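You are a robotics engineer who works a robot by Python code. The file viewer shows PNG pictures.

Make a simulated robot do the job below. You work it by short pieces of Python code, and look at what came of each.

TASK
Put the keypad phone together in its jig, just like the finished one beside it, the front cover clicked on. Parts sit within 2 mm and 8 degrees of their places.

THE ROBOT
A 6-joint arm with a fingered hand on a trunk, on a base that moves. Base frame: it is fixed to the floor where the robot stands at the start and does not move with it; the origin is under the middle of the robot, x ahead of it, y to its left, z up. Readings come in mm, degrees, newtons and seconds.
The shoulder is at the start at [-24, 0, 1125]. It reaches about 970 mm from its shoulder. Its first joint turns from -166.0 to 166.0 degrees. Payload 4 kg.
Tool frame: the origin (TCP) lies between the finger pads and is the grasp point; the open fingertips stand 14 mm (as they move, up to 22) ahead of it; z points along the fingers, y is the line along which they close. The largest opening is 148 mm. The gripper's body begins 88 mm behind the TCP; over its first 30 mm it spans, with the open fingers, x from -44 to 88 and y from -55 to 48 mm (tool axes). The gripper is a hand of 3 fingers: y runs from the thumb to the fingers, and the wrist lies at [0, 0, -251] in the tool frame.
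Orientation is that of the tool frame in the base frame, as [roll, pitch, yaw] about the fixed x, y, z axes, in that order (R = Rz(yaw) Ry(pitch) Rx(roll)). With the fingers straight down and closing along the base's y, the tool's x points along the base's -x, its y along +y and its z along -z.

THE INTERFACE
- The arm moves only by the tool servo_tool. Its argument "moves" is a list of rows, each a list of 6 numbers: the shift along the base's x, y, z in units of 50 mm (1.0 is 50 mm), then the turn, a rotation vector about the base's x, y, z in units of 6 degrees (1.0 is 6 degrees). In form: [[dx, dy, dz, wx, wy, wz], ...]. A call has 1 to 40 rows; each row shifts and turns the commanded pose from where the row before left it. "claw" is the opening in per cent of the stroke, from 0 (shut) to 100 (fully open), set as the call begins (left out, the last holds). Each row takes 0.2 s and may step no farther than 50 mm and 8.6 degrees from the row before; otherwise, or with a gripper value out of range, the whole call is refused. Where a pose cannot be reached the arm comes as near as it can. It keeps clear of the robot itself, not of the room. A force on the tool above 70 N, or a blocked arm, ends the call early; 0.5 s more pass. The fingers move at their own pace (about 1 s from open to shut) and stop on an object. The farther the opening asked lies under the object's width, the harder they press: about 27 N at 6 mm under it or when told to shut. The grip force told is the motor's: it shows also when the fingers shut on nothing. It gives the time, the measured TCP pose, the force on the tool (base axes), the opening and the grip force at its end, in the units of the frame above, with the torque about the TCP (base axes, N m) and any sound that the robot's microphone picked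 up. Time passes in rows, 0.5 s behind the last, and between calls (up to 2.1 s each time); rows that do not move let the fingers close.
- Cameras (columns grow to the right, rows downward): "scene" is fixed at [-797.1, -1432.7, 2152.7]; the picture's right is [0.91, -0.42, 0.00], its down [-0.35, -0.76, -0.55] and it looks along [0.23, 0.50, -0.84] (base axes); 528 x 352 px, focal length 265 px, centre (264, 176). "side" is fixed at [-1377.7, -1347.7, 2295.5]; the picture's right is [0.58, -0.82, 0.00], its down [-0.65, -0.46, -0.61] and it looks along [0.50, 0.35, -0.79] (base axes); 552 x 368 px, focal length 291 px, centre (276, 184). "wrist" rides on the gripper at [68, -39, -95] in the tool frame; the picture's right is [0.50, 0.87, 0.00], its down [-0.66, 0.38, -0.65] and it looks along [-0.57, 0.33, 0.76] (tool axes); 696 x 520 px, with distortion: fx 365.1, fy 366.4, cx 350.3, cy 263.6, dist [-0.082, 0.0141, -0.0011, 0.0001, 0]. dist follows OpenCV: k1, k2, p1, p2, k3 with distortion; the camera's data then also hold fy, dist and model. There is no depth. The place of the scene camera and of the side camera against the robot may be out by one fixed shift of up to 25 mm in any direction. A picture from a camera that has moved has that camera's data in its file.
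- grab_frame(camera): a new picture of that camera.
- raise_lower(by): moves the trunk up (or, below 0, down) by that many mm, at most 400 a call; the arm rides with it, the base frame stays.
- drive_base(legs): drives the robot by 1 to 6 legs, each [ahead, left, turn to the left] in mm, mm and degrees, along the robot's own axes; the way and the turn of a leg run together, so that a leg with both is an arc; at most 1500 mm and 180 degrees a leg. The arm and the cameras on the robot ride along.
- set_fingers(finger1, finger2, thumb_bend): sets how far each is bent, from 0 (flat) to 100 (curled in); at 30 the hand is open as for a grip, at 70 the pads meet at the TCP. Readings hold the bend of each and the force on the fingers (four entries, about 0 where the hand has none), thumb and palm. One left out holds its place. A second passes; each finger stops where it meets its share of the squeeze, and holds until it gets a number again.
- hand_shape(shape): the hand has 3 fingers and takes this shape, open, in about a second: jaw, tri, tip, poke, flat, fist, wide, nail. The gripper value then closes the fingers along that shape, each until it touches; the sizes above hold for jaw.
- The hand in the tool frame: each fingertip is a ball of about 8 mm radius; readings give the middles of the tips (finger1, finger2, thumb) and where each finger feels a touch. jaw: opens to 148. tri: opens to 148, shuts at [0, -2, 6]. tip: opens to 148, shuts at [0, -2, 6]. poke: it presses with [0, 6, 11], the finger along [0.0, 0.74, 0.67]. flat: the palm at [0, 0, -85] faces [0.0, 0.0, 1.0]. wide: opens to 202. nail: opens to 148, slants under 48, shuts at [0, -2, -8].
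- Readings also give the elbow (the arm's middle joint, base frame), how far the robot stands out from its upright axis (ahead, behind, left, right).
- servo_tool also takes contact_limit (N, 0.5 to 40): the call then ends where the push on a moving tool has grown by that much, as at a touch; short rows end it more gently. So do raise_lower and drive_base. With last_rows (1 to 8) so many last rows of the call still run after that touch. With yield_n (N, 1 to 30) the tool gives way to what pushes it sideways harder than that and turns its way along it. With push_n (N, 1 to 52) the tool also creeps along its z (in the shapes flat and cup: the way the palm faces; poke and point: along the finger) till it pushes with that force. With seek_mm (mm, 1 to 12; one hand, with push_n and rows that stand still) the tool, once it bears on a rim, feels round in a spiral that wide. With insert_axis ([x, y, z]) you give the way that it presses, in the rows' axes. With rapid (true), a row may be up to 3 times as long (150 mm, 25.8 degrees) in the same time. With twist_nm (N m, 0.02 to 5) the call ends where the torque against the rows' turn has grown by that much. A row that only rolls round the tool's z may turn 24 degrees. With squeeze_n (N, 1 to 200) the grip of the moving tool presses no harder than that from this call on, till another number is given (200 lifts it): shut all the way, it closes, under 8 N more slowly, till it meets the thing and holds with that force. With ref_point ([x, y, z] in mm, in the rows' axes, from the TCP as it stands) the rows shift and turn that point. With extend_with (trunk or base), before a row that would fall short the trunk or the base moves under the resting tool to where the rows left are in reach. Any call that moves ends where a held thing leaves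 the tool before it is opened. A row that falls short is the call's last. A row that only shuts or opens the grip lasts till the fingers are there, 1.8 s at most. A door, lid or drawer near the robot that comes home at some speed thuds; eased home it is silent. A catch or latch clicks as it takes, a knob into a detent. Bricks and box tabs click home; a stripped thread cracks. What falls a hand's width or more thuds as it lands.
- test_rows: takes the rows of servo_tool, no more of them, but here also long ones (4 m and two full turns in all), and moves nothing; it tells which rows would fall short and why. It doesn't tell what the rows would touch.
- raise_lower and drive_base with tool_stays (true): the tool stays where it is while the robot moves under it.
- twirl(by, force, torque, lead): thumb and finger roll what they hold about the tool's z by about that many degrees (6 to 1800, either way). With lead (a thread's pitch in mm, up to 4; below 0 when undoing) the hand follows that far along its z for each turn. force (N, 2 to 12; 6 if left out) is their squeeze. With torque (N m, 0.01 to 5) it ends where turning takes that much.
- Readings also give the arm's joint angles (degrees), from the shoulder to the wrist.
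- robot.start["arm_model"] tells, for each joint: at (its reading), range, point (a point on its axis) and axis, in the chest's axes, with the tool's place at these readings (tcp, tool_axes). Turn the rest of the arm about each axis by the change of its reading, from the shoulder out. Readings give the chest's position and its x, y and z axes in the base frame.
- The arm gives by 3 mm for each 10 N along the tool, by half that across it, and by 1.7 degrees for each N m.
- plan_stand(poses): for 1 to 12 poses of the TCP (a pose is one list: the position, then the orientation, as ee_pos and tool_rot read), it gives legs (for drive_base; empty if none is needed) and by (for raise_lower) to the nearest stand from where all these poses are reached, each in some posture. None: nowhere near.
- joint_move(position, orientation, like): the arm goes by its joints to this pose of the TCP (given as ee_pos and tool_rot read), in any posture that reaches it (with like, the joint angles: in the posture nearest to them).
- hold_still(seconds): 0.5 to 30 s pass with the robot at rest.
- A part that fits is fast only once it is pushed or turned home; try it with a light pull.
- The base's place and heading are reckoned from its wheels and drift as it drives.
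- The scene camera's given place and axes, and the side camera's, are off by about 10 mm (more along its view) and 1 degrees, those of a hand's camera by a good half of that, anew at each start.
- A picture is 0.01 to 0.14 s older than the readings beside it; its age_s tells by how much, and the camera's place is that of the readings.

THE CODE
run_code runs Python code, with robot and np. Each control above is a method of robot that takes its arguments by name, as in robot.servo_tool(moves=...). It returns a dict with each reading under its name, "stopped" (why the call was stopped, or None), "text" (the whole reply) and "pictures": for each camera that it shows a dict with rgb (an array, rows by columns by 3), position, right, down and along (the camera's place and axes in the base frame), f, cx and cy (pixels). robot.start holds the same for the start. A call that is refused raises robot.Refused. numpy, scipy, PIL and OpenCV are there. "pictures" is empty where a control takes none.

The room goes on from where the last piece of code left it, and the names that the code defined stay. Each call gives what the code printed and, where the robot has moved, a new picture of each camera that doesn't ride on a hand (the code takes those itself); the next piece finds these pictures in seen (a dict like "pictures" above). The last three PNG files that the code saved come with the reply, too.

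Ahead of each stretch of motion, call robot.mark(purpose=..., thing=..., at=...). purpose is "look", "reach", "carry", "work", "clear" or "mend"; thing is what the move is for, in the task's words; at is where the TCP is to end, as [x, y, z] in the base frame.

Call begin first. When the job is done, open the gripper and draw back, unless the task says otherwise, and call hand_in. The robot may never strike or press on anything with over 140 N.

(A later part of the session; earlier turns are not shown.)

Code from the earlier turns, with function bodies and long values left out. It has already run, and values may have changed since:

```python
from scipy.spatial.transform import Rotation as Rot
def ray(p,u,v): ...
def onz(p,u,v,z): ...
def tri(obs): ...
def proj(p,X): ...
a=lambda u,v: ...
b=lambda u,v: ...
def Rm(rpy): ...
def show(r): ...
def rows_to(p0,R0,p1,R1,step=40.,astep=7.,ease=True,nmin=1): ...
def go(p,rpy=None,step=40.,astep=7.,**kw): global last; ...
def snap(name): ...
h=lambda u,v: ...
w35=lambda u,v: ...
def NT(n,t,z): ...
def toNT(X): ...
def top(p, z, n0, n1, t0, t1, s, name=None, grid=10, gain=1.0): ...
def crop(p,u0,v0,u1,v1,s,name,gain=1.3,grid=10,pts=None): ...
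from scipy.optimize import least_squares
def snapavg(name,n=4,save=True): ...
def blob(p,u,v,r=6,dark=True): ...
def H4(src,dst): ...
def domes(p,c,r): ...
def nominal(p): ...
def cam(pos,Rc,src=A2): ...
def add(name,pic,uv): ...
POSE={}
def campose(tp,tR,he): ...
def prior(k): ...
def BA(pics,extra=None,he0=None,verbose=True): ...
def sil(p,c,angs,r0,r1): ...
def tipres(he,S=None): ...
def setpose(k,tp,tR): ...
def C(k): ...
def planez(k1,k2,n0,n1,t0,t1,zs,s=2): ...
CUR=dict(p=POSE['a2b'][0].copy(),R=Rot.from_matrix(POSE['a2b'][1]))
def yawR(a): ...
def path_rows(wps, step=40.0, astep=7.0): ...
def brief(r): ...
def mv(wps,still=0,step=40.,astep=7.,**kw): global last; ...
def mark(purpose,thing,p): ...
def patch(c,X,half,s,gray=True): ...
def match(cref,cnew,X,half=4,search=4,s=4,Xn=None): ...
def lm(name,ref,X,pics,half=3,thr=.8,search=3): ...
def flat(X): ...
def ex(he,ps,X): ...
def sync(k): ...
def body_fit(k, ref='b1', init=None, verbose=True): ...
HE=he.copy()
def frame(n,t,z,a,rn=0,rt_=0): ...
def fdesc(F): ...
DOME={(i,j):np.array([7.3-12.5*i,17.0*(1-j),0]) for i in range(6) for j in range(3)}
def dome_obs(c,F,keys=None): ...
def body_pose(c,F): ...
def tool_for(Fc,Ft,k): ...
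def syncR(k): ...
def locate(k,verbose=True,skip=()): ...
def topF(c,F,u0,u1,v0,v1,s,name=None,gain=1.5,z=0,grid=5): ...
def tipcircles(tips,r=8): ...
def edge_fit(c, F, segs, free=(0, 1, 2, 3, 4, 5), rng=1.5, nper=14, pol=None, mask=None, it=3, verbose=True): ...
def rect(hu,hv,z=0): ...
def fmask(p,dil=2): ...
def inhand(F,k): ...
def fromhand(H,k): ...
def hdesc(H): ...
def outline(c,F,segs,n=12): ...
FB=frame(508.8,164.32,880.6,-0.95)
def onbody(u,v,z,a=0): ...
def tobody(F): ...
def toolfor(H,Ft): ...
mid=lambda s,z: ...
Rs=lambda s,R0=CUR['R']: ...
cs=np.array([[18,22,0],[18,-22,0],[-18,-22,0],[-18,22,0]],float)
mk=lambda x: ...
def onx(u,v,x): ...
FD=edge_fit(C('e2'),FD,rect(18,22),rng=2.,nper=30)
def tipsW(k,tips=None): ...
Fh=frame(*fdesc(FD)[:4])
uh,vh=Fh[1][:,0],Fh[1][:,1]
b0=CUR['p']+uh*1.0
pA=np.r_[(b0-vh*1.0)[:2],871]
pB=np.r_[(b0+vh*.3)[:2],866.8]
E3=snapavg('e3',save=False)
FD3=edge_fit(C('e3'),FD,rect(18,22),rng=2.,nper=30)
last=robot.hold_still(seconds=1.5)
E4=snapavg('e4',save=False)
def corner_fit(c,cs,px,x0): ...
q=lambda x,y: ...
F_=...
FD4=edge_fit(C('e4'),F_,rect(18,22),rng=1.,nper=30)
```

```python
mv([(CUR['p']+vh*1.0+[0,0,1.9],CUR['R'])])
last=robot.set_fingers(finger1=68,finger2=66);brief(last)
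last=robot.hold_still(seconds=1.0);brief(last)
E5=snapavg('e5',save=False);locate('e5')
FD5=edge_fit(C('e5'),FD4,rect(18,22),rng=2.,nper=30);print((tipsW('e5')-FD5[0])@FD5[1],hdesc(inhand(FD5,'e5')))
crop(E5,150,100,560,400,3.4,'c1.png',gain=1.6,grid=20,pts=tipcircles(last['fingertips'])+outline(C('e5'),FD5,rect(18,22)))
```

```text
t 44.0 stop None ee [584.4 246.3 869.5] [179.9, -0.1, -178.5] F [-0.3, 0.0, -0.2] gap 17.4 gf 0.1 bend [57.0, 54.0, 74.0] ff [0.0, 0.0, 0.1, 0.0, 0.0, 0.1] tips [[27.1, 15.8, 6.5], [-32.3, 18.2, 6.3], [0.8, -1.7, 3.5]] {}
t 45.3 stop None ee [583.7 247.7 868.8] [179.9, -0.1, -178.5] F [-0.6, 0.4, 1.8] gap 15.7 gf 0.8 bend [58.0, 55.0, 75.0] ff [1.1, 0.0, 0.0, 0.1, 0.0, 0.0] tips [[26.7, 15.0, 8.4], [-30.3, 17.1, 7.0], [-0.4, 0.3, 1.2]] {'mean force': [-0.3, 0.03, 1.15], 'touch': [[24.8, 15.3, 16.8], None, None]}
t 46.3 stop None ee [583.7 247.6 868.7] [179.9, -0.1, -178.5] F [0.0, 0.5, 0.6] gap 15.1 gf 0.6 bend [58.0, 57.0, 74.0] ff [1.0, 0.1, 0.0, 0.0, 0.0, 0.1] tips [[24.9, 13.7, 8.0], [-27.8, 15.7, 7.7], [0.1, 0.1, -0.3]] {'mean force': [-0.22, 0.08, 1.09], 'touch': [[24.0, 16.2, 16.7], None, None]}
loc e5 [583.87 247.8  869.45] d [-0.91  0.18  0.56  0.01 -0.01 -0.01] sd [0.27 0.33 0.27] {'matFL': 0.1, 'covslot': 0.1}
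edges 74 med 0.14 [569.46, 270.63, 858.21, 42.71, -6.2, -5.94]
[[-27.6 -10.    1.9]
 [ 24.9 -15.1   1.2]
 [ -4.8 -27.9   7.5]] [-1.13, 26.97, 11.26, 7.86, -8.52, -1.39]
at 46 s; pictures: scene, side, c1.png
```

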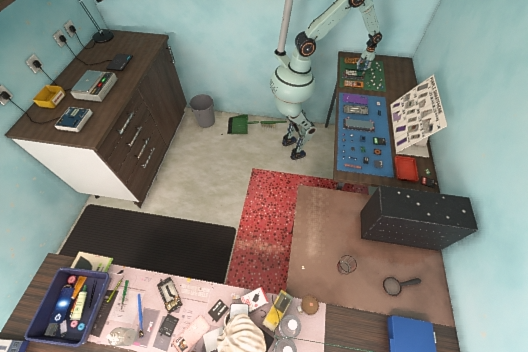

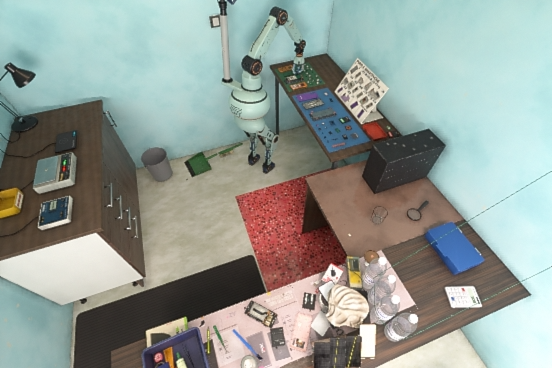

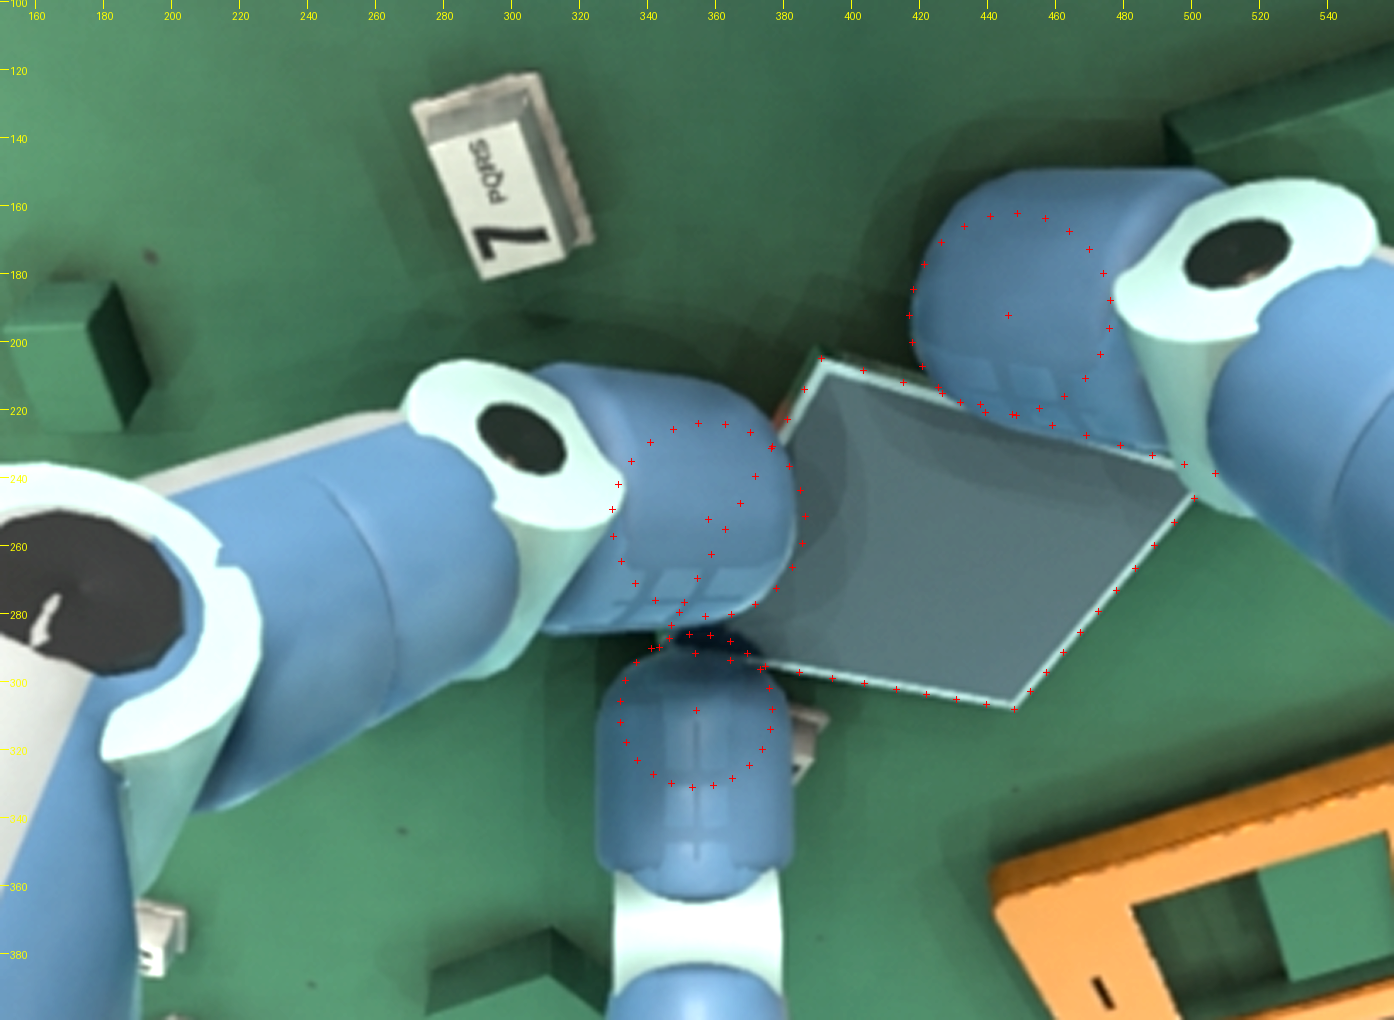

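```python
mv([(CUR['p']+vh*1.5+[0,0,.9],CUR['R'])])
last=robot.set_fingers(finger1=64,finger2=61,thumb_bend=72.5);brief(last)
last=robot.hold_still(seconds=1.0);brief(last)
E6=snapavg('e6',save=False);locate('e6')
FD6=edge_fit(C('e6'),FD5,rect(18,22),rng=2.,nper=30);print((tipsW('e6')-FD6[0])@FD6[1],hdesc(inhand(FD6,'e6')))
crop(E6,150,100,560,400,3.4,'c1.png',gain=1.6,grid=20,pts=tipcircles(last['fingertips'])+outline(C('e6'),FD6,rect(18,22)))
```

```text
t 47.0 stop None ee [582.3 247.1 869.2] [179.9, 0.0, -178.5] F [-1.0, 0.7, 0.3] gap 13.4 gf 0.4 bend [59.0, 57.0, 78.0] ff [0.2, 0.0, 0.1, 0.1, 0.0, 0.0] tips [[23.9, 13.2, 7.7], [-26.6, 15.2, 7.4], [0.0, 1.1, -2.1]] {}
t 48.1 stop None ee [582.3 247.  869.3] [179.9, 0.0, -178.5] F [0.3, -0.5, 1.3] gap 12.2 gf 1.7 bend [60.0, 59.0, 78.0] ff [1.9, 1.6, 0.0, 0.1, 0.0, 0.0] tips [[23.4, 12.8, 7.4], [-25.2, 15.2, 6.8], [0.0, 1.3, -2.2]] {'mean force': [-0.09, 0.29, 0.35], 'touch': [[15.9, 12.1, 10.6], [-18.8, 14.7, 9.6], None]}
t 49.1 stop None ee [582.3 247.  869.3] [179.9, 0.0, -178.5] F [-0.6, -0.3, -0.2] gap 12.1 gf 1.8 bend [60.0, 59.0, 76.0] ff [1.9, 1.7, 0.0, 0.0, 0.0, 0.0] tips [[23.4, 12.8, 7.4], [-25.2, 15.2, 6.8], [0.0, 1.3, -2.2]] {'mean force': [-0.16, 0.03, 0.45], 'touch': [[17.1, 13.5, 11.4], [-19.5, 13.8, 10.2], None]}
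loc e6 [582.8  247.5  869.83] d [-0.63  0.3   0.62 -0.   -0.04  0.01] sd [0.27 0.33 0.27] {'matFL': 0.1, 'covslot': 0.1}
edges 58 med 0.11 [569.13, 269.6, 858.28, 38.97, -6.21, -5.18]
[[-25.6 -11.8   2.6]
 [ 23.1 -13.    2.9]
 [ -3.  -26.2  10.2]] [-1.29, 25.96, 11.54, 4.17, -8.03, -0.75]
at 49 s; pictures: scene, side, c1.png
```

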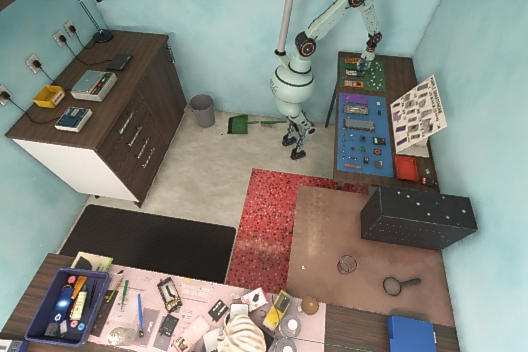

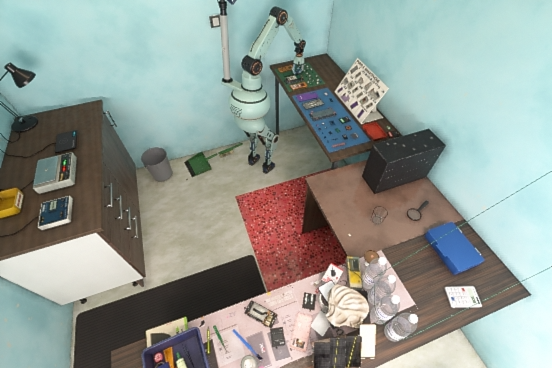

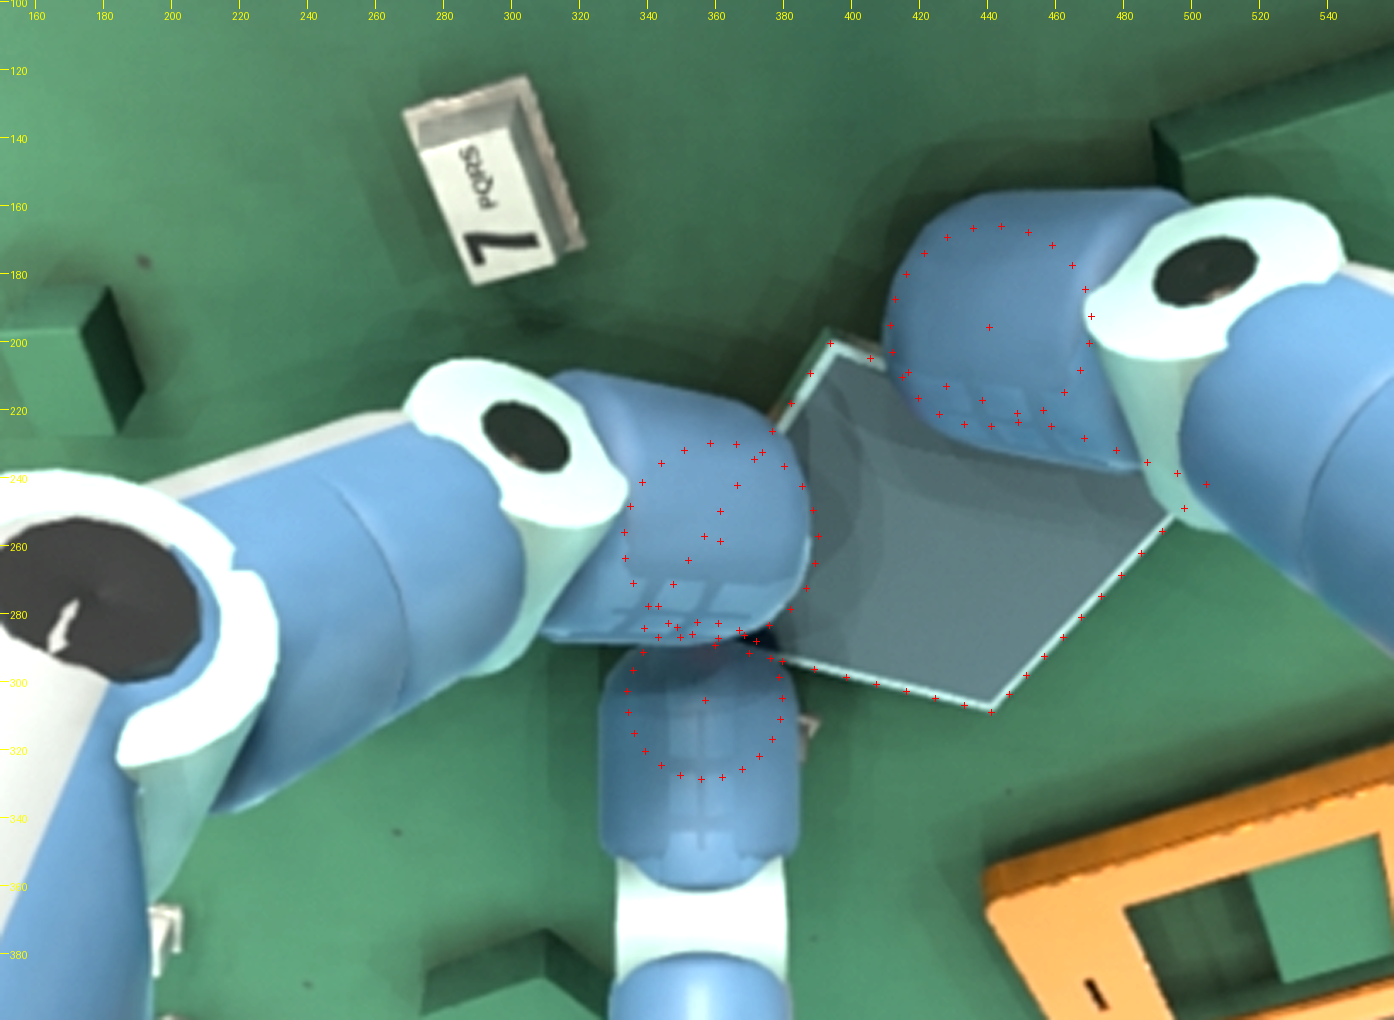

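```python
syncR('e6');HD=inhand(FD6,'e6')
mv([(CUR['p']+[0,0,5],CUR['R'],2.5)],still=1)
E7=snapavg('e7',save=False);locate('e7')
for F_ in (fromhand(HD,'e7'),):
    FD7=edge_fit(C('e7'),F_,rect(18,22),rng=2.5,nper=30,it=4);print((tipsW('e7')-FD7[0])@FD7[1],hdesc(inhand(FD7,'e7')))
crop(E7,150,100,560,400,3.4,'c1.png',gain=1.6,grid=20,pts=tipcircles(last['fingertips'])+outline(C('e7'),FD7,rect(18,22)))
```

```text
t 49.9 stop None ee [582.5 248.2 874.4] [179.9, 0.0, -178.5] F [-0.1, 0.2, 0.5] gap 11.4 gf 0.4 bend [60.0, 59.0, 72.0] ff [0.9, 1.0, 0.0, 0.0, 0.0, 0.0] tips [[21.2, 13.4, 6.8], [-24.4, 15.1, 5.7], [-0.4, 0.4, -2.5]] {'touch': [[15.5, 13.5, 10.8], [-20.5, 18.3, 15.2], None]}
loc e7 [582.64 248.65 874.63] d [-0.56 -0.31  0.8  -0.01 -0.07  0.  ] sd [0.27 0.34 0.29] {'matFL': 0.2, 'covslot': 0.1}
edges 55 med 0.13 [570.15, 271.18, 861.52, 38.75, -9.86, 0.06]
[[-25.  -11.    2.2]
 [ 20.2 -13.1   8. ]
 [ -5.4 -26.8  11.6]] [-2.47, 25.61, 13.17, 3.81, -8.2, 5.71]
at 50 s; pictures: scene, side, c1.png
```

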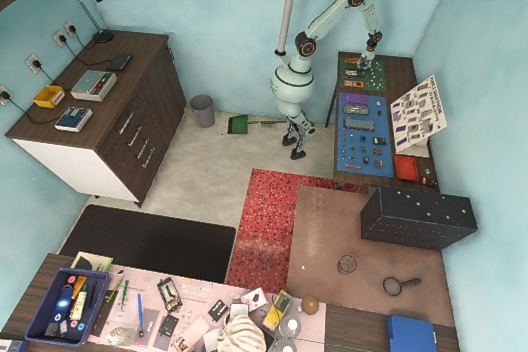

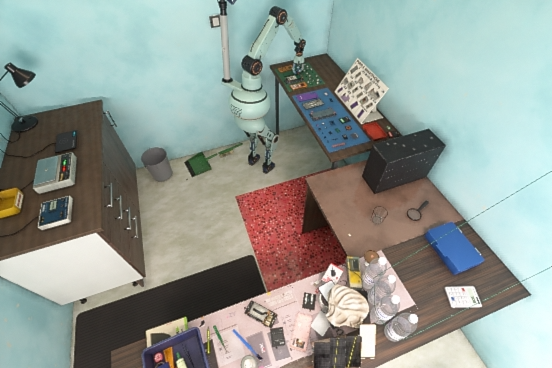

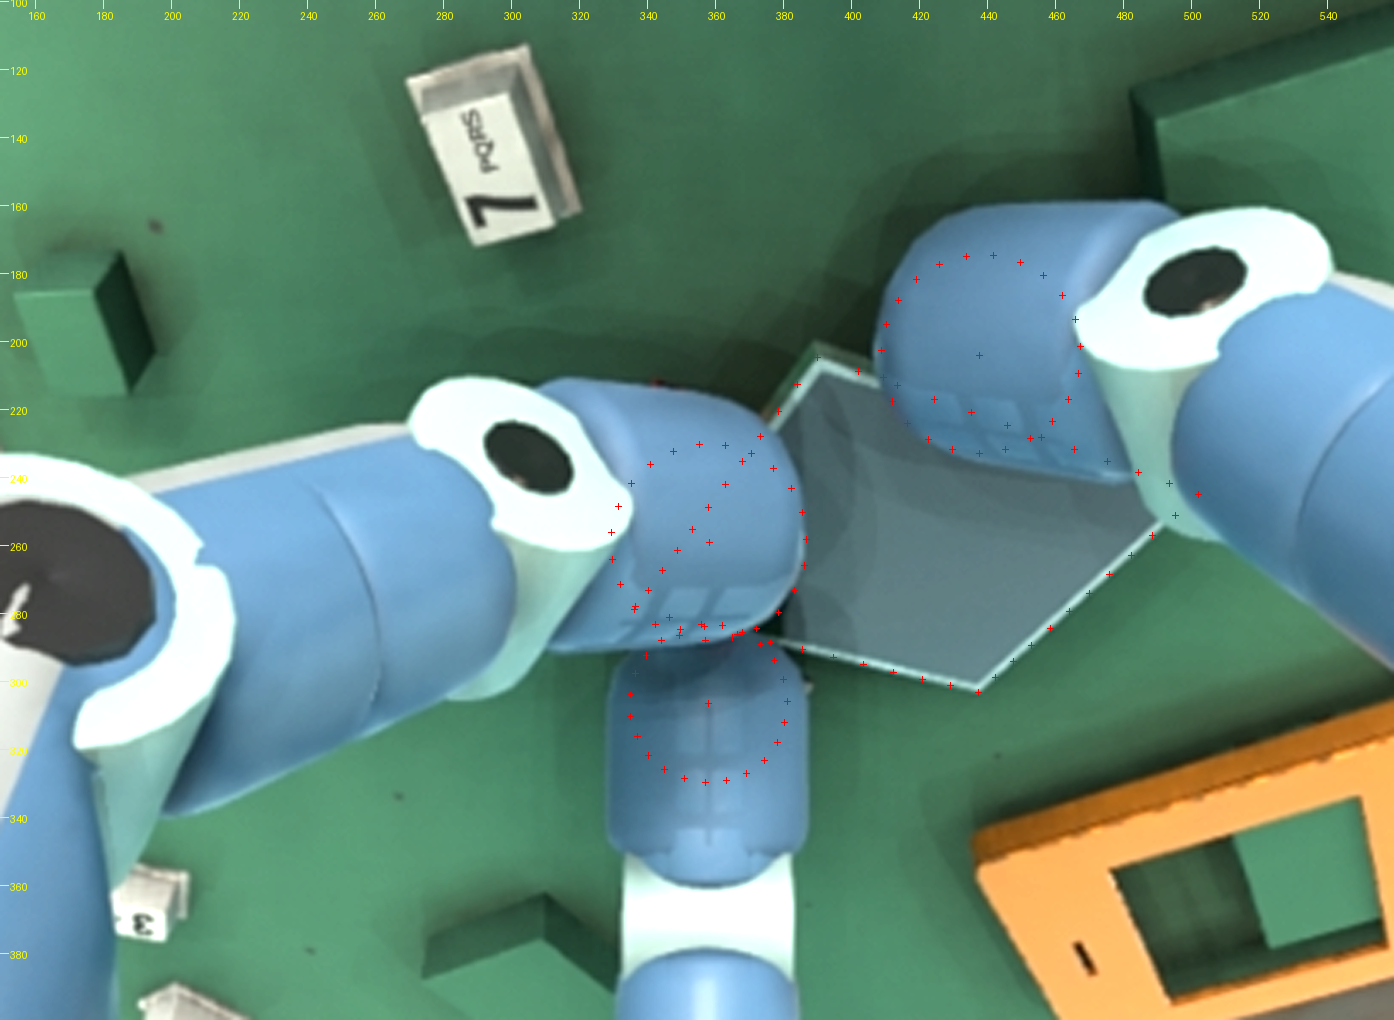

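```python
syncR('e7');HD=inhand(FD7,'e7')
pT,RT=toolfor(HD,frame(526,257.3,865.5,85))
print(toNT(pT),RT.as_euler('xyz',degrees=True))
mark('mend','display',pT)
R0_=CUR['R'];Rs=lambda s:Rot.from_rotvec((RT*R0_.inv()).as_rotvec()*s)*R0_
pc0=FD7[0].copy();pc1=NT(526,257.3,867)
def via(s,z):
    R=Rs(s);c=np.r_[(pc0+(pc1-pc0)*s)[:2],z];return (c-R.apply(HD[0]),R,10)
mv([via(.03,869.5),via(.25,870),via(.5,869),via(.75,868),via(1,865.5)],astep=6,still=1)
E8=snapavg('e8');locate('e8')
FD8=edge_fit(C('e8'),fromhand(HD,'e8'),rect(18,22),rng=2.5,nper=30,it=4);print((tipsW('e8')-FD8[0])@FD8[1],hdesc(inhand(FD8,'e8')))
```

```text
[552.3 249.4 874.6] [ 171.8    5.6 -132.6]
t 52.3 stop None ee [551.7 249.7 873.7] [171.9, 5.7, -132.5] F [0.1, 0.3, -0.4] gap 11.3 gf 1.3 bend [60.0, 59.0, 73.0] ff [0.9, 1.0, 0.1, 0.0, 0.1, 0.0] tips [[21.2, 13.4, 6.8], [-22.2, 15.2, 5.7], [-0.7, 1.0, -2.5]] {'touch': [[15.2, 13.4, 10.6], [-20.6, 17.7, 14.5], None]}
loc e8 [552.07 249.22 874.51] d [-0.27 -0.81  0.65  0.02  0.04 -0.01] sd [0.18 0.14 0.14] {'covslot': 0.1, 'speck1': 0.1, 'tick12': 0.3}
edges 54 med 0.1 [525.73, 257.06, 864.97, 85.26, 0.2, -0.96]
[[-25.  -11.    2.6]
 [ 18.1 -13.1   7.9]
 [ -5.1 -26.5  11.8]] [-2.4, 25.63, 13.54, 4.09, -8.93, 5.3]
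at 52 s; pictures: scene, side, e8.png
```

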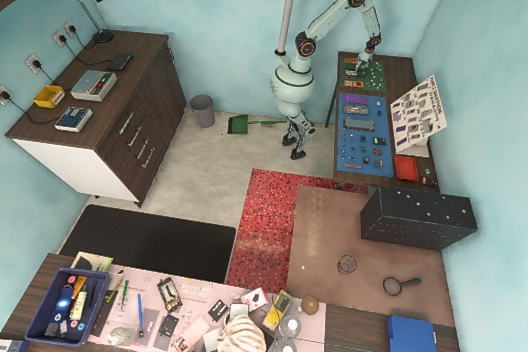

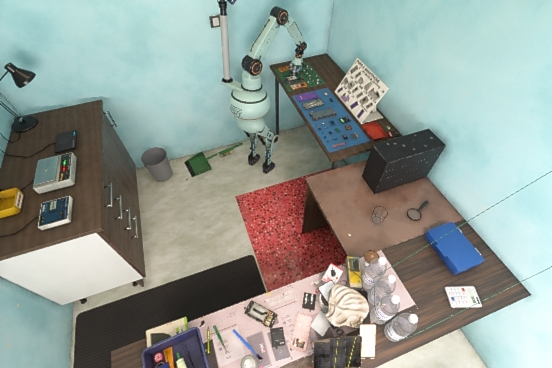

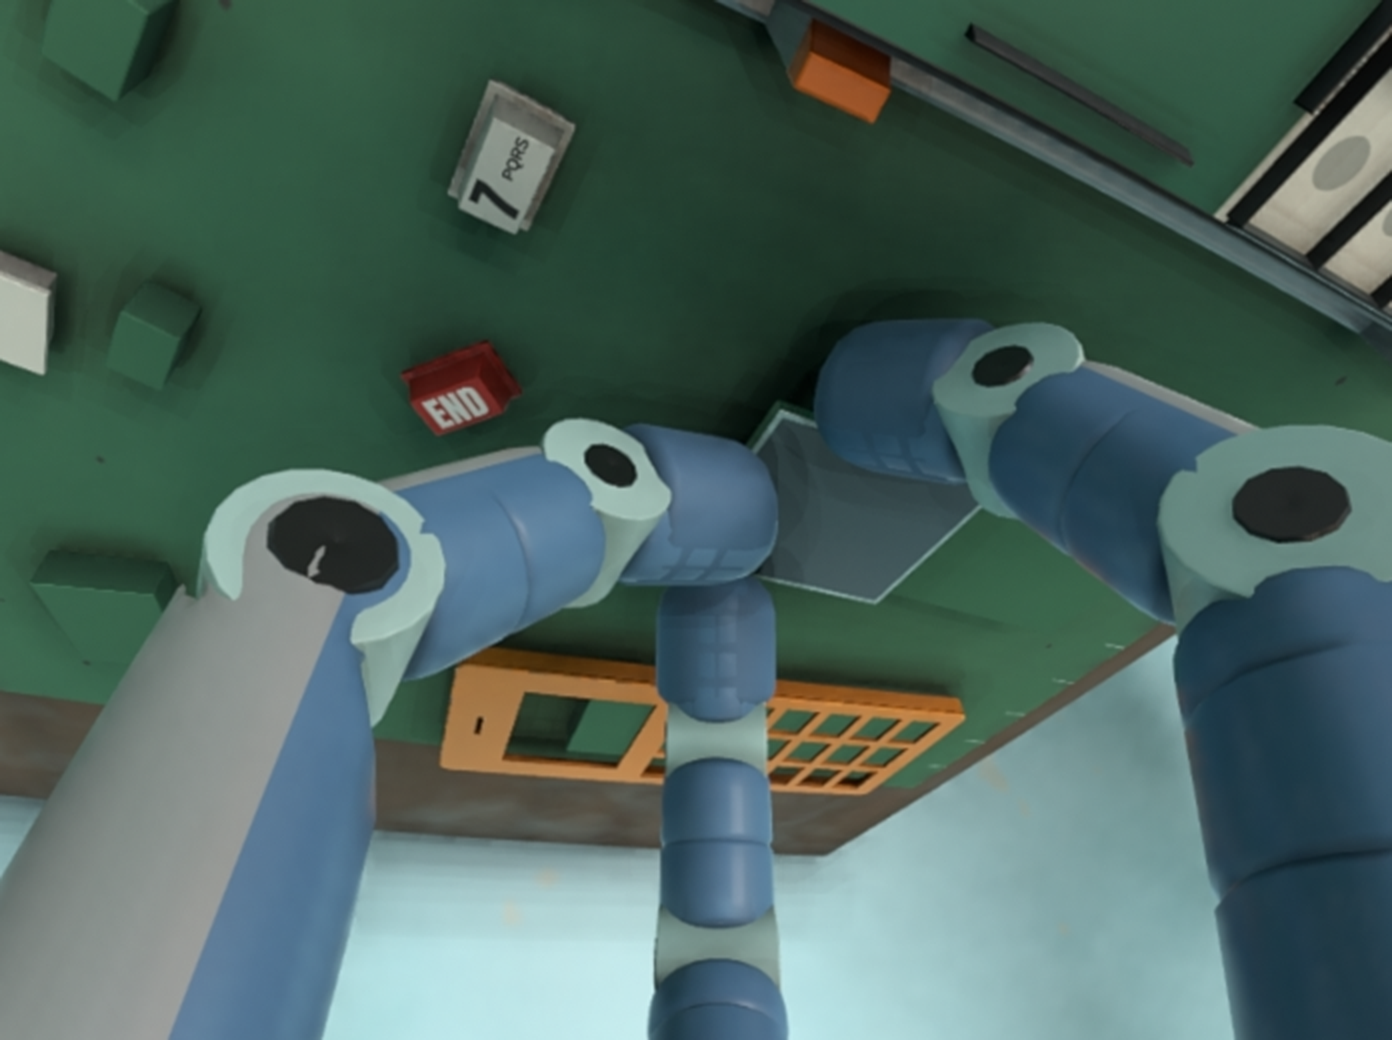

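```python
syncR('e8')
mv([(CUR['p']+[0,0,-2.0],CUR['R'],2)],still=1)
last=robot.set_fingers(finger1=54,finger2=54);brief(last)
mv([(CUR['p']+[0,0,10],CUR['R'],5),(NT(526,262,905),yawR(85),15)],still=0)
last=robot.hand_shape(shape='tip');brief(last)
mv([(NT(526,257.3,905),yawR(85),15)],still=2,claw=37,squeeze_n=12)
mv([(NT(526,257.3,885),yawR(85),8)],still=1)
E9=snapavg('e9');locate('e9')
FD9=edge_fit(C('e9'),frame(525.7,257,863.3,85.3),rect(18,22),rng=2.5,nper=30,it=4);print((tipsW('e9')-FD9[0])@FD9[1],hdesc(inhand(FD9,'e9')))
```

```text
t 52.7 stop None ee [550.7 249.1 872.3] [171.9, 5.7, -132.5] F [-0.8, -1.0, 0.7] gap 11.3 gf 1.4 bend [60.0, 59.0, 72.0] ff [1.1, 1.3, 0.0, 0.0, 0.0, 0.0] tips [[21.2, 13.4, 6.8], [-22.2, 15.2, 5.7], [-0.7, 1.0, -2.5]] {'touch': [[15.1, 13.1, 10.0], [-19.5, 16.4, 13.5], None]}
t 54.0 stop None ee [550.7 249.2 872.3] [171.9, 5.7, -132.7] F [0.3, -0.9, -0.9] gap 14.2 gf 0.1 bend [59.0, 58.0, 74.0] ff [0.0, 0.1, 0.0, 0.1, 0.1, 0.0] tips [[23.9, 14.2, 7.2], [-26.9, 16.0, 5.9], [0.1, 0.4, -1.7]] {'mean force': [-0.1, -0.07, 0.07]}
t 55.7 stop None ee [525.6 263.  903.8] [179.7, 0.1, -128.3] F [0.2, 0.4, 0.5] gap 21.1 gf 0.1 bend [55.0, 54.0, 78.0] ff [0.0, 0.0, 0.0, 0.0, 0.0, 0.1] tips [[30.5, 18.4, 5.4], [-31.5, 19.0, 6.4], [0.3, 1.4, -3.3]] {}
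t 56.6 stop None ee [525.8 262.9 903.8] [179.7, 0.1, -128.3] F [0.5, 0.1, 0.4] gap 140.8 gf 0.1 bend [31.0, 31.0, 32.0] ff [0.0, 0.1, 0.1, 0.0, 0.0, 0.1] tips [[69.3, 39.8, 6.9], [-68.8, 40.6, 7.6], [0.0, -78.1, 7.5]] {}
t 57.8 stop None ee [526.2 256.6 904.8] [179.7, 0.1, -128.3] F [0.1, -0.4, 0.8] gap 96.5 gf 0.1 bend [47.0, 47.0, 41.0] ff [0.0, 0.1, 0.0, 0.0, 0.0, 0.0] tips [[44.6, 24.6, 5.5], [-44.1, 25.7, 6.0], [0.7, -57.8, 6.4]] {'mean force': [0.03, 0.46, -0.14]}
t 59.4 stop None ee [524.8 257.8 885.2] [179.7, 0.1, -128.3] F [0.6, -0.5, 0.7] gap 55.1 gf 0.0 bend [55.0, 55.0, 55.0] ff [0.0, 0.1, 0.1, 0.1, 0.1, 0.0] tips [[31.4, 18.2, 6.2], [-30.4, 17.9, 6.2], [1.0, -34.9, 5.5]] {}
loc e9 [525.85 256.71 885.49] d [-0.22 -1.31  0.16 -0.04  0.1  -0.07] sd [0.15 0.14 0.15] {'covslot': 0.4, 'tick10': 0.3, 'tick11': 0.6, 'tick12': 0.6, 'tick13': 0.6, 'tick14': 0.4, 'tick15': 0.2, 'tick16': 0.6, 'sp4': 0.1}
edges 116 med 0.15 [526.06, 256.99, 862.94, 85.0, 0.34, -0.05]
[[-31.5  18.6  16.6]
 [ 30.3  17.9  16.3]
 [ -1.4 -34.7  16.9]] [-0.3, -0.3, 22.55, 0.35, -0.32, -0.35]
at 59 s; pictures: scene, side, e9.png
```

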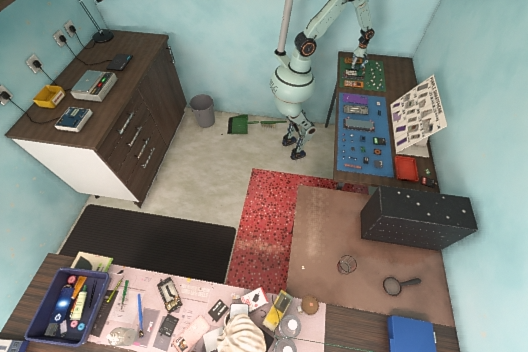

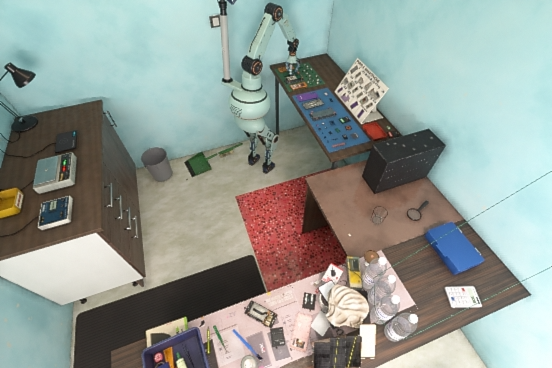

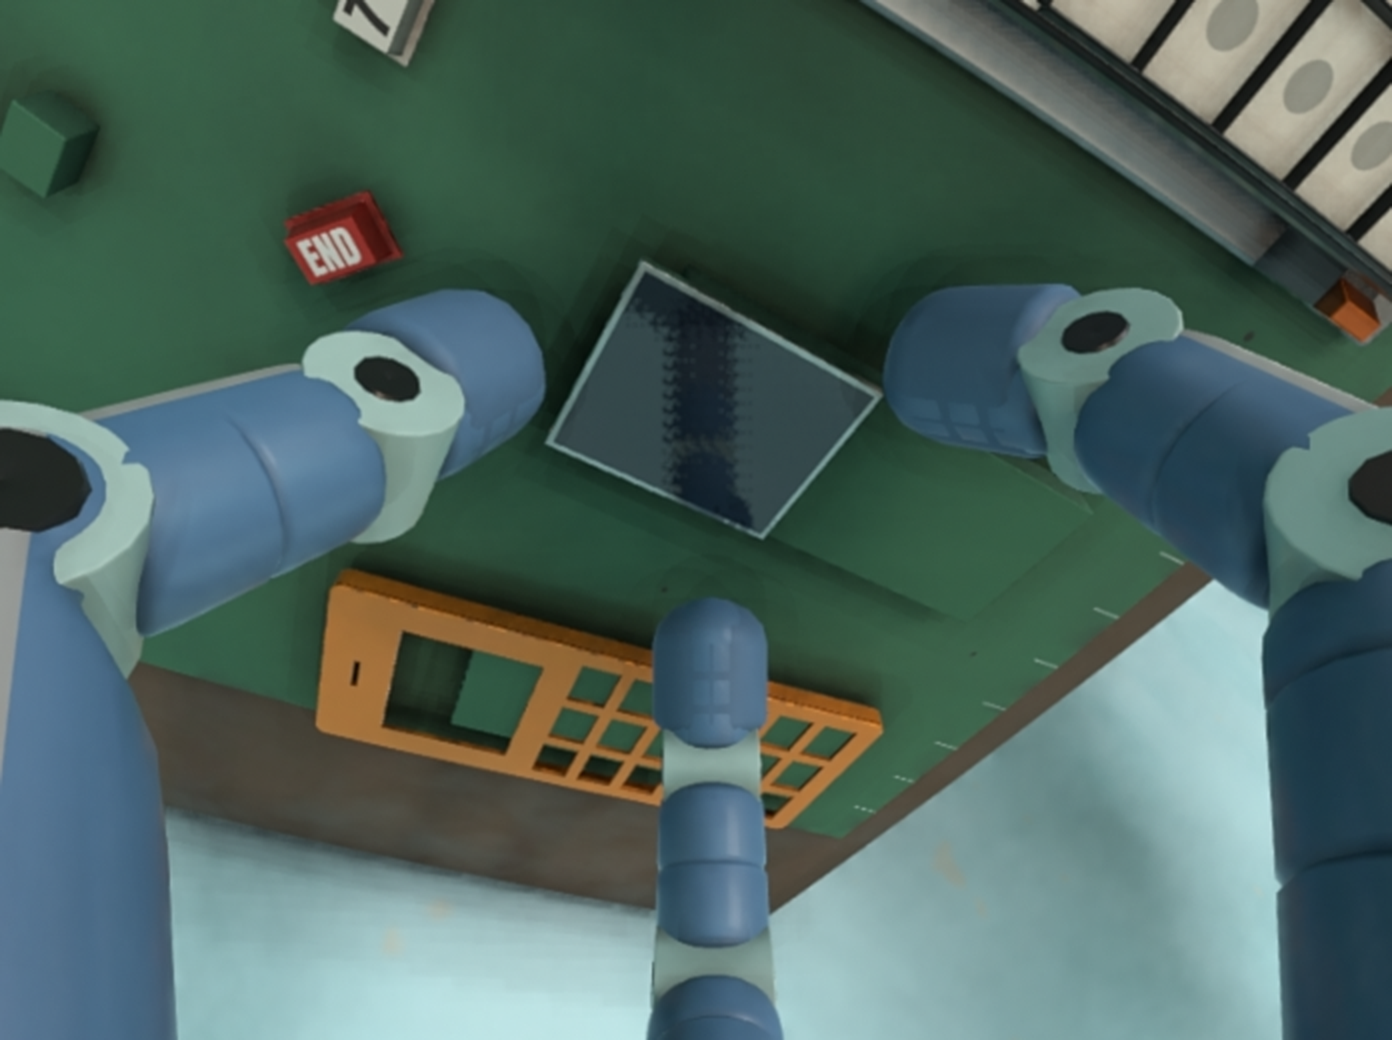

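```python
syncR('e9')
g=FD9[0]+FD9[1][:,1]*2.5;g[2]=868.4
mark('reach','display',g)
mv([(g,yawR(85),5)],still=1)
mv([],still=7,claw=0,squeeze_n=4)
E10=snapavg('e10',save=False);locate('e10')
FD10=edge_fit(C('e10'),FD9,rect(18,22),rng=2.5,nper=30,it=4);print((tipsW('e10')-FD10[0])@FD10[1],hdesc(inhand(FD10,'e10')))
crop(E10,150,100,560,400,3.4,'c1.png',gain=1.6,grid=20,pts=tipcircles(last['fingertips'])+outline(C('e10'),FD10,rect(18,22)))
```

```text
t 60.7 stop None ee [523.4 259.1 867.4] [-179.8, 0.0, -127.9] F [0.0, 0.3, 1.2] gap 55.1 gf 0.0 bend [55.0, 55.0, 55.0] ff [0.0, 0.2, 0.1, 0.0, 0.1, 0.0] tips [[31.4, 18.2, 6.2], [-30.4, 17.9, 6.2], [1.0, -34.9, 5.5]] {}
t 62.7 stop None ee [523.2 258.8 867.7] [-179.8, 0.0, -127.9] F [-1.1, -0.1, -0.2] gap 39.4 gf 4.4 bend [59.0, 60.0, 59.0] ff [4.2, 3.9, 0.0, 0.0, 1.7, 0.0] tips [[24.7, 14.8, 5.9], [-22.8, 11.5, 5.9], [-0.7, -25.7, 5.1]] {'mean force': [-0.37, 0.18, 0.18], 'touch': [[19.0, 14.0, 5.8], [-16.6, 13.5, 6.1], [0.0, -20.0, 5.3]]}
loc e10 [524.83 258.31 867.68] d [-0.01 -0.69  0.19 -0.02  0.06 -0.07] sd [0.18 0.14 0.14] {'covslot': 0.1, 'tick11': 0.1, 'tick12': 0.5, 'tick13': 0.2, 'tick14': 0.0, 'tick15': 0.5}
edges 91 med 0.14 [522.45, 257.47, 863.64, 84.57, -0.07, -0.63]
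[[-23.8  12.3  -1.8]
 [ 23.8   9.4  -1.8]
 [  2.  -28.   -1.3]] [1.05, 2.3, 4.04, -0.53, -0.5, 0.04]
at 63 s; pictures: scene, side, c1.png
```

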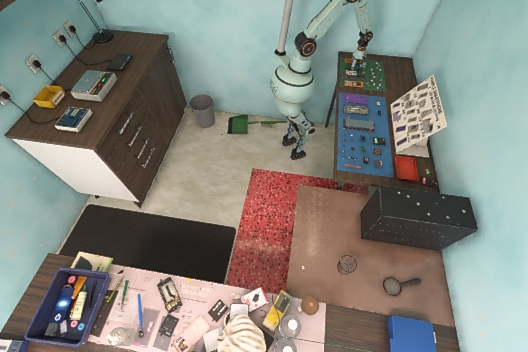

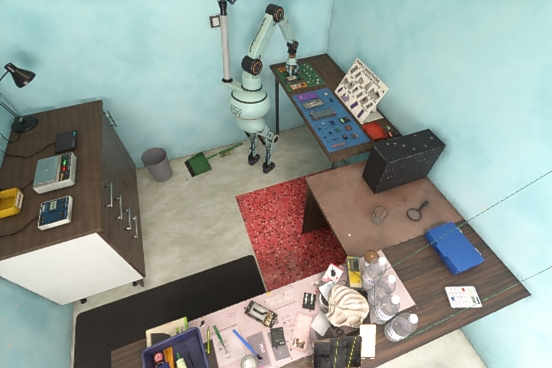

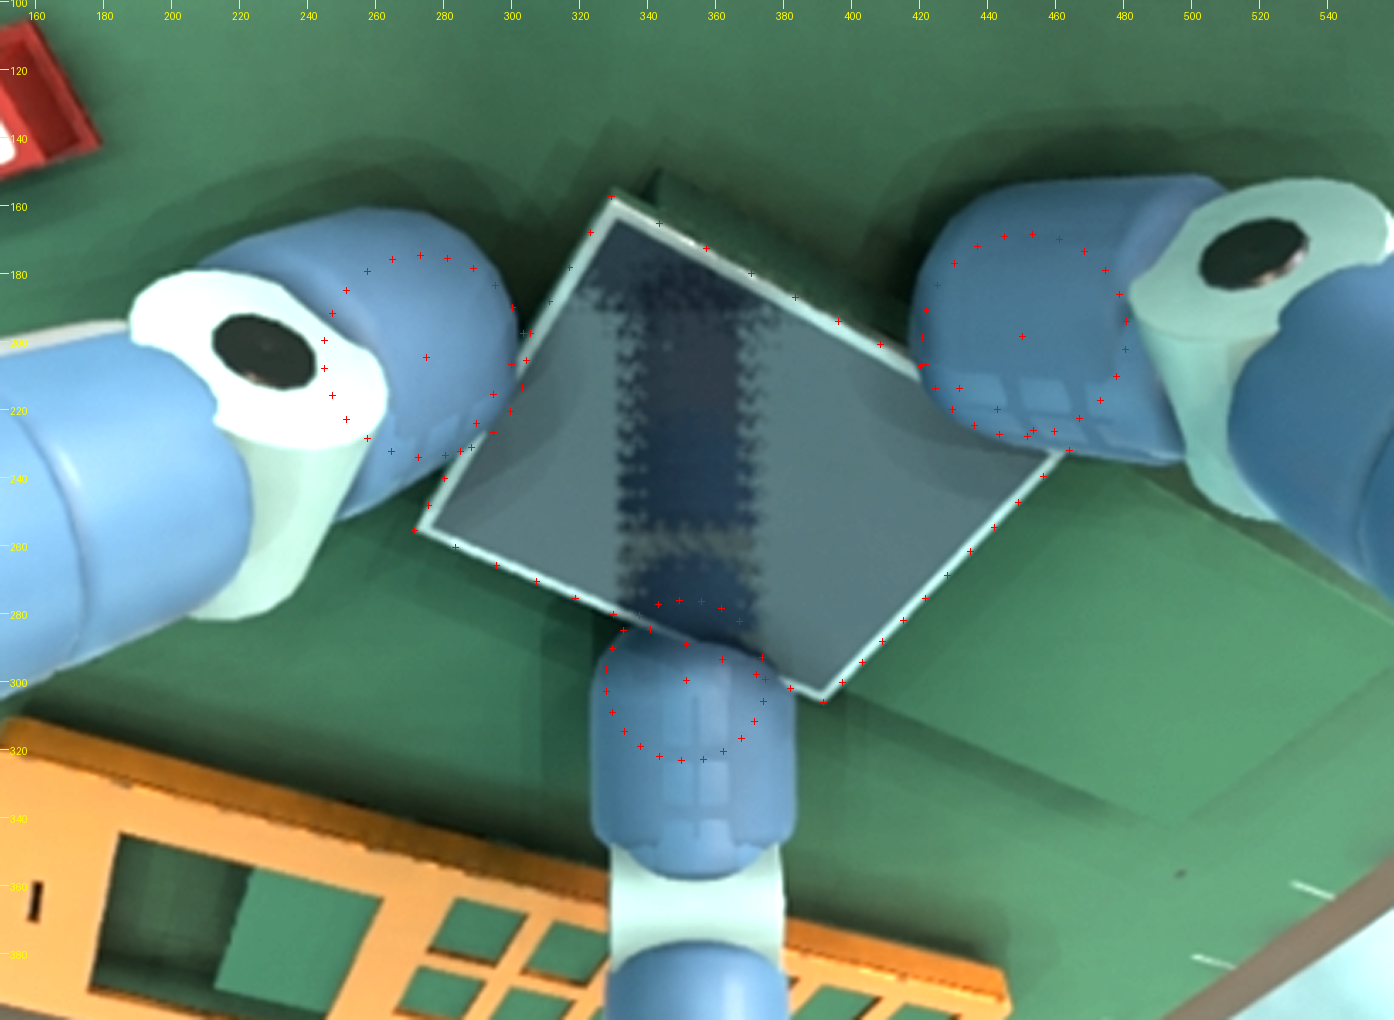

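```python
syncR('e10');HD=inhand(FD10,'e10')
def carry(H,Ft,zc,k0=None,lift=.06,astep=7.5,step=35,**kw):
    p1,R1=toolfor(H,Ft);p0=CUR['p'].copy();R0=CUR['R']
    Rs=lambda s:Rot.from_rotvec((R1*R0.inv()).as_rotvec()*s)*R0
    mid=lambda s,z:np.r_[(p0+(p1-p0)*s)[:2],z]
    return mv([(mid(.02,p0[2]+.55*(zc-p0[2])),Rs(.03),12),(mid(.2,zc),Rs(.25),step),(mid(.9,zc),Rs(.95),step),(p1,R1,8)],astep=astep,**kw)
mark('carry','display',toolfor(HD,onbody(35.9,0,12))[0])
carry(HD,onbody(35.9,0,16),908,still=1)
def locate2(k,keys=None,verbose=True):
    obs=locate(k,verbose=False);pr=prior(k)
    o=dome_obs(C(k),FB,keys);X=[q[1] for q in obs]+[FB[0]+FB[1]@DOME[j] for j in o];uv=np.array([q[2] for q in obs]+list(o.values()))
    w=np.array([.5]*len(obs)+[.15]*len(o))[:,None]
    mk=lambda x:(pr[0]+x[:3],Rot.from_rotvec(x[3:],degrees=True).as_matrix()@pr[1])
    if len(X):
        s=least_squares(lambda x:np.r_[x/np.array([.8,.8,.8,.1,.1,.1]),((proj(campose(*mk(x),HE),X)-uv)/w).ravel()],np.zeros(6),loss='soft_l1',f_scale=2);POSE[k]=mk(s.x)
        sd=np.sqrt(np.diag(np.linalg.inv(s.jac.T@s.jac)))
        if verbose:
          with np.printoptions(precision=2): print('loc2',k,toNT(POSE[k][0]),'d',s.x,'sd',sd[:3],len(obs),list(o),'res',np.abs(s.fun[6:].reshape(-1,2)*w).max().round(2))
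G1=snapavg('g1');locate2('g1')
FE=edge_fit(C('g1'),fromhand(HD,'g1'),rect(18,22),rng=1.5,nper=30,it=3);print(hdesc(inhand(FE,'g1')),tobody(FE))
topF(C('g1'),FB,-5,70,-35,35,13,'t2.png',gain=1.6)
```

```text
t 66.5 stop None ee [541.1 161.6 900.8] [179.7, -0.2, 146.7] F [0.2, 1.0, -0.4] gap 38.2 gf 4.0 bend [59.0, 60.0, 60.0] ff [4.5, 4.7, 0.0, 0.0, 1.2, 0.0] tips [[24.9, 14.4, 6.1], [-21.9, 13.3, 6.6], [-0.3, -25.5, 6.1]] {'touch': [[18.5, 13.7, 6.3], [-17.2, 13.0, 5.9], [-0.2, -18.7, 6.2]]}
loc2 g1 [543.21 162.91 900.98] d [ 0.95  0.31  0.78  0.04 -0.   -0.15] sd [0.03 0.04 0.08] 6 [(0, 1), (0, 2), (1, 1), (1, 2), (2, 0), (2, 1), (2, 2), (3, 0)] res 1.28
edges 82 med 0.17 [541.21, 165.64, 897.52, -1.41, 0.3, -1.86]
[2.02, 2.69, 3.48, -0.99, -0.06, -1.92] [32.38, 1.85, 16.92, -0.46, 0.33, -1.86]
at 66 s; pictures: scene, side, g1.png, t2.png
```

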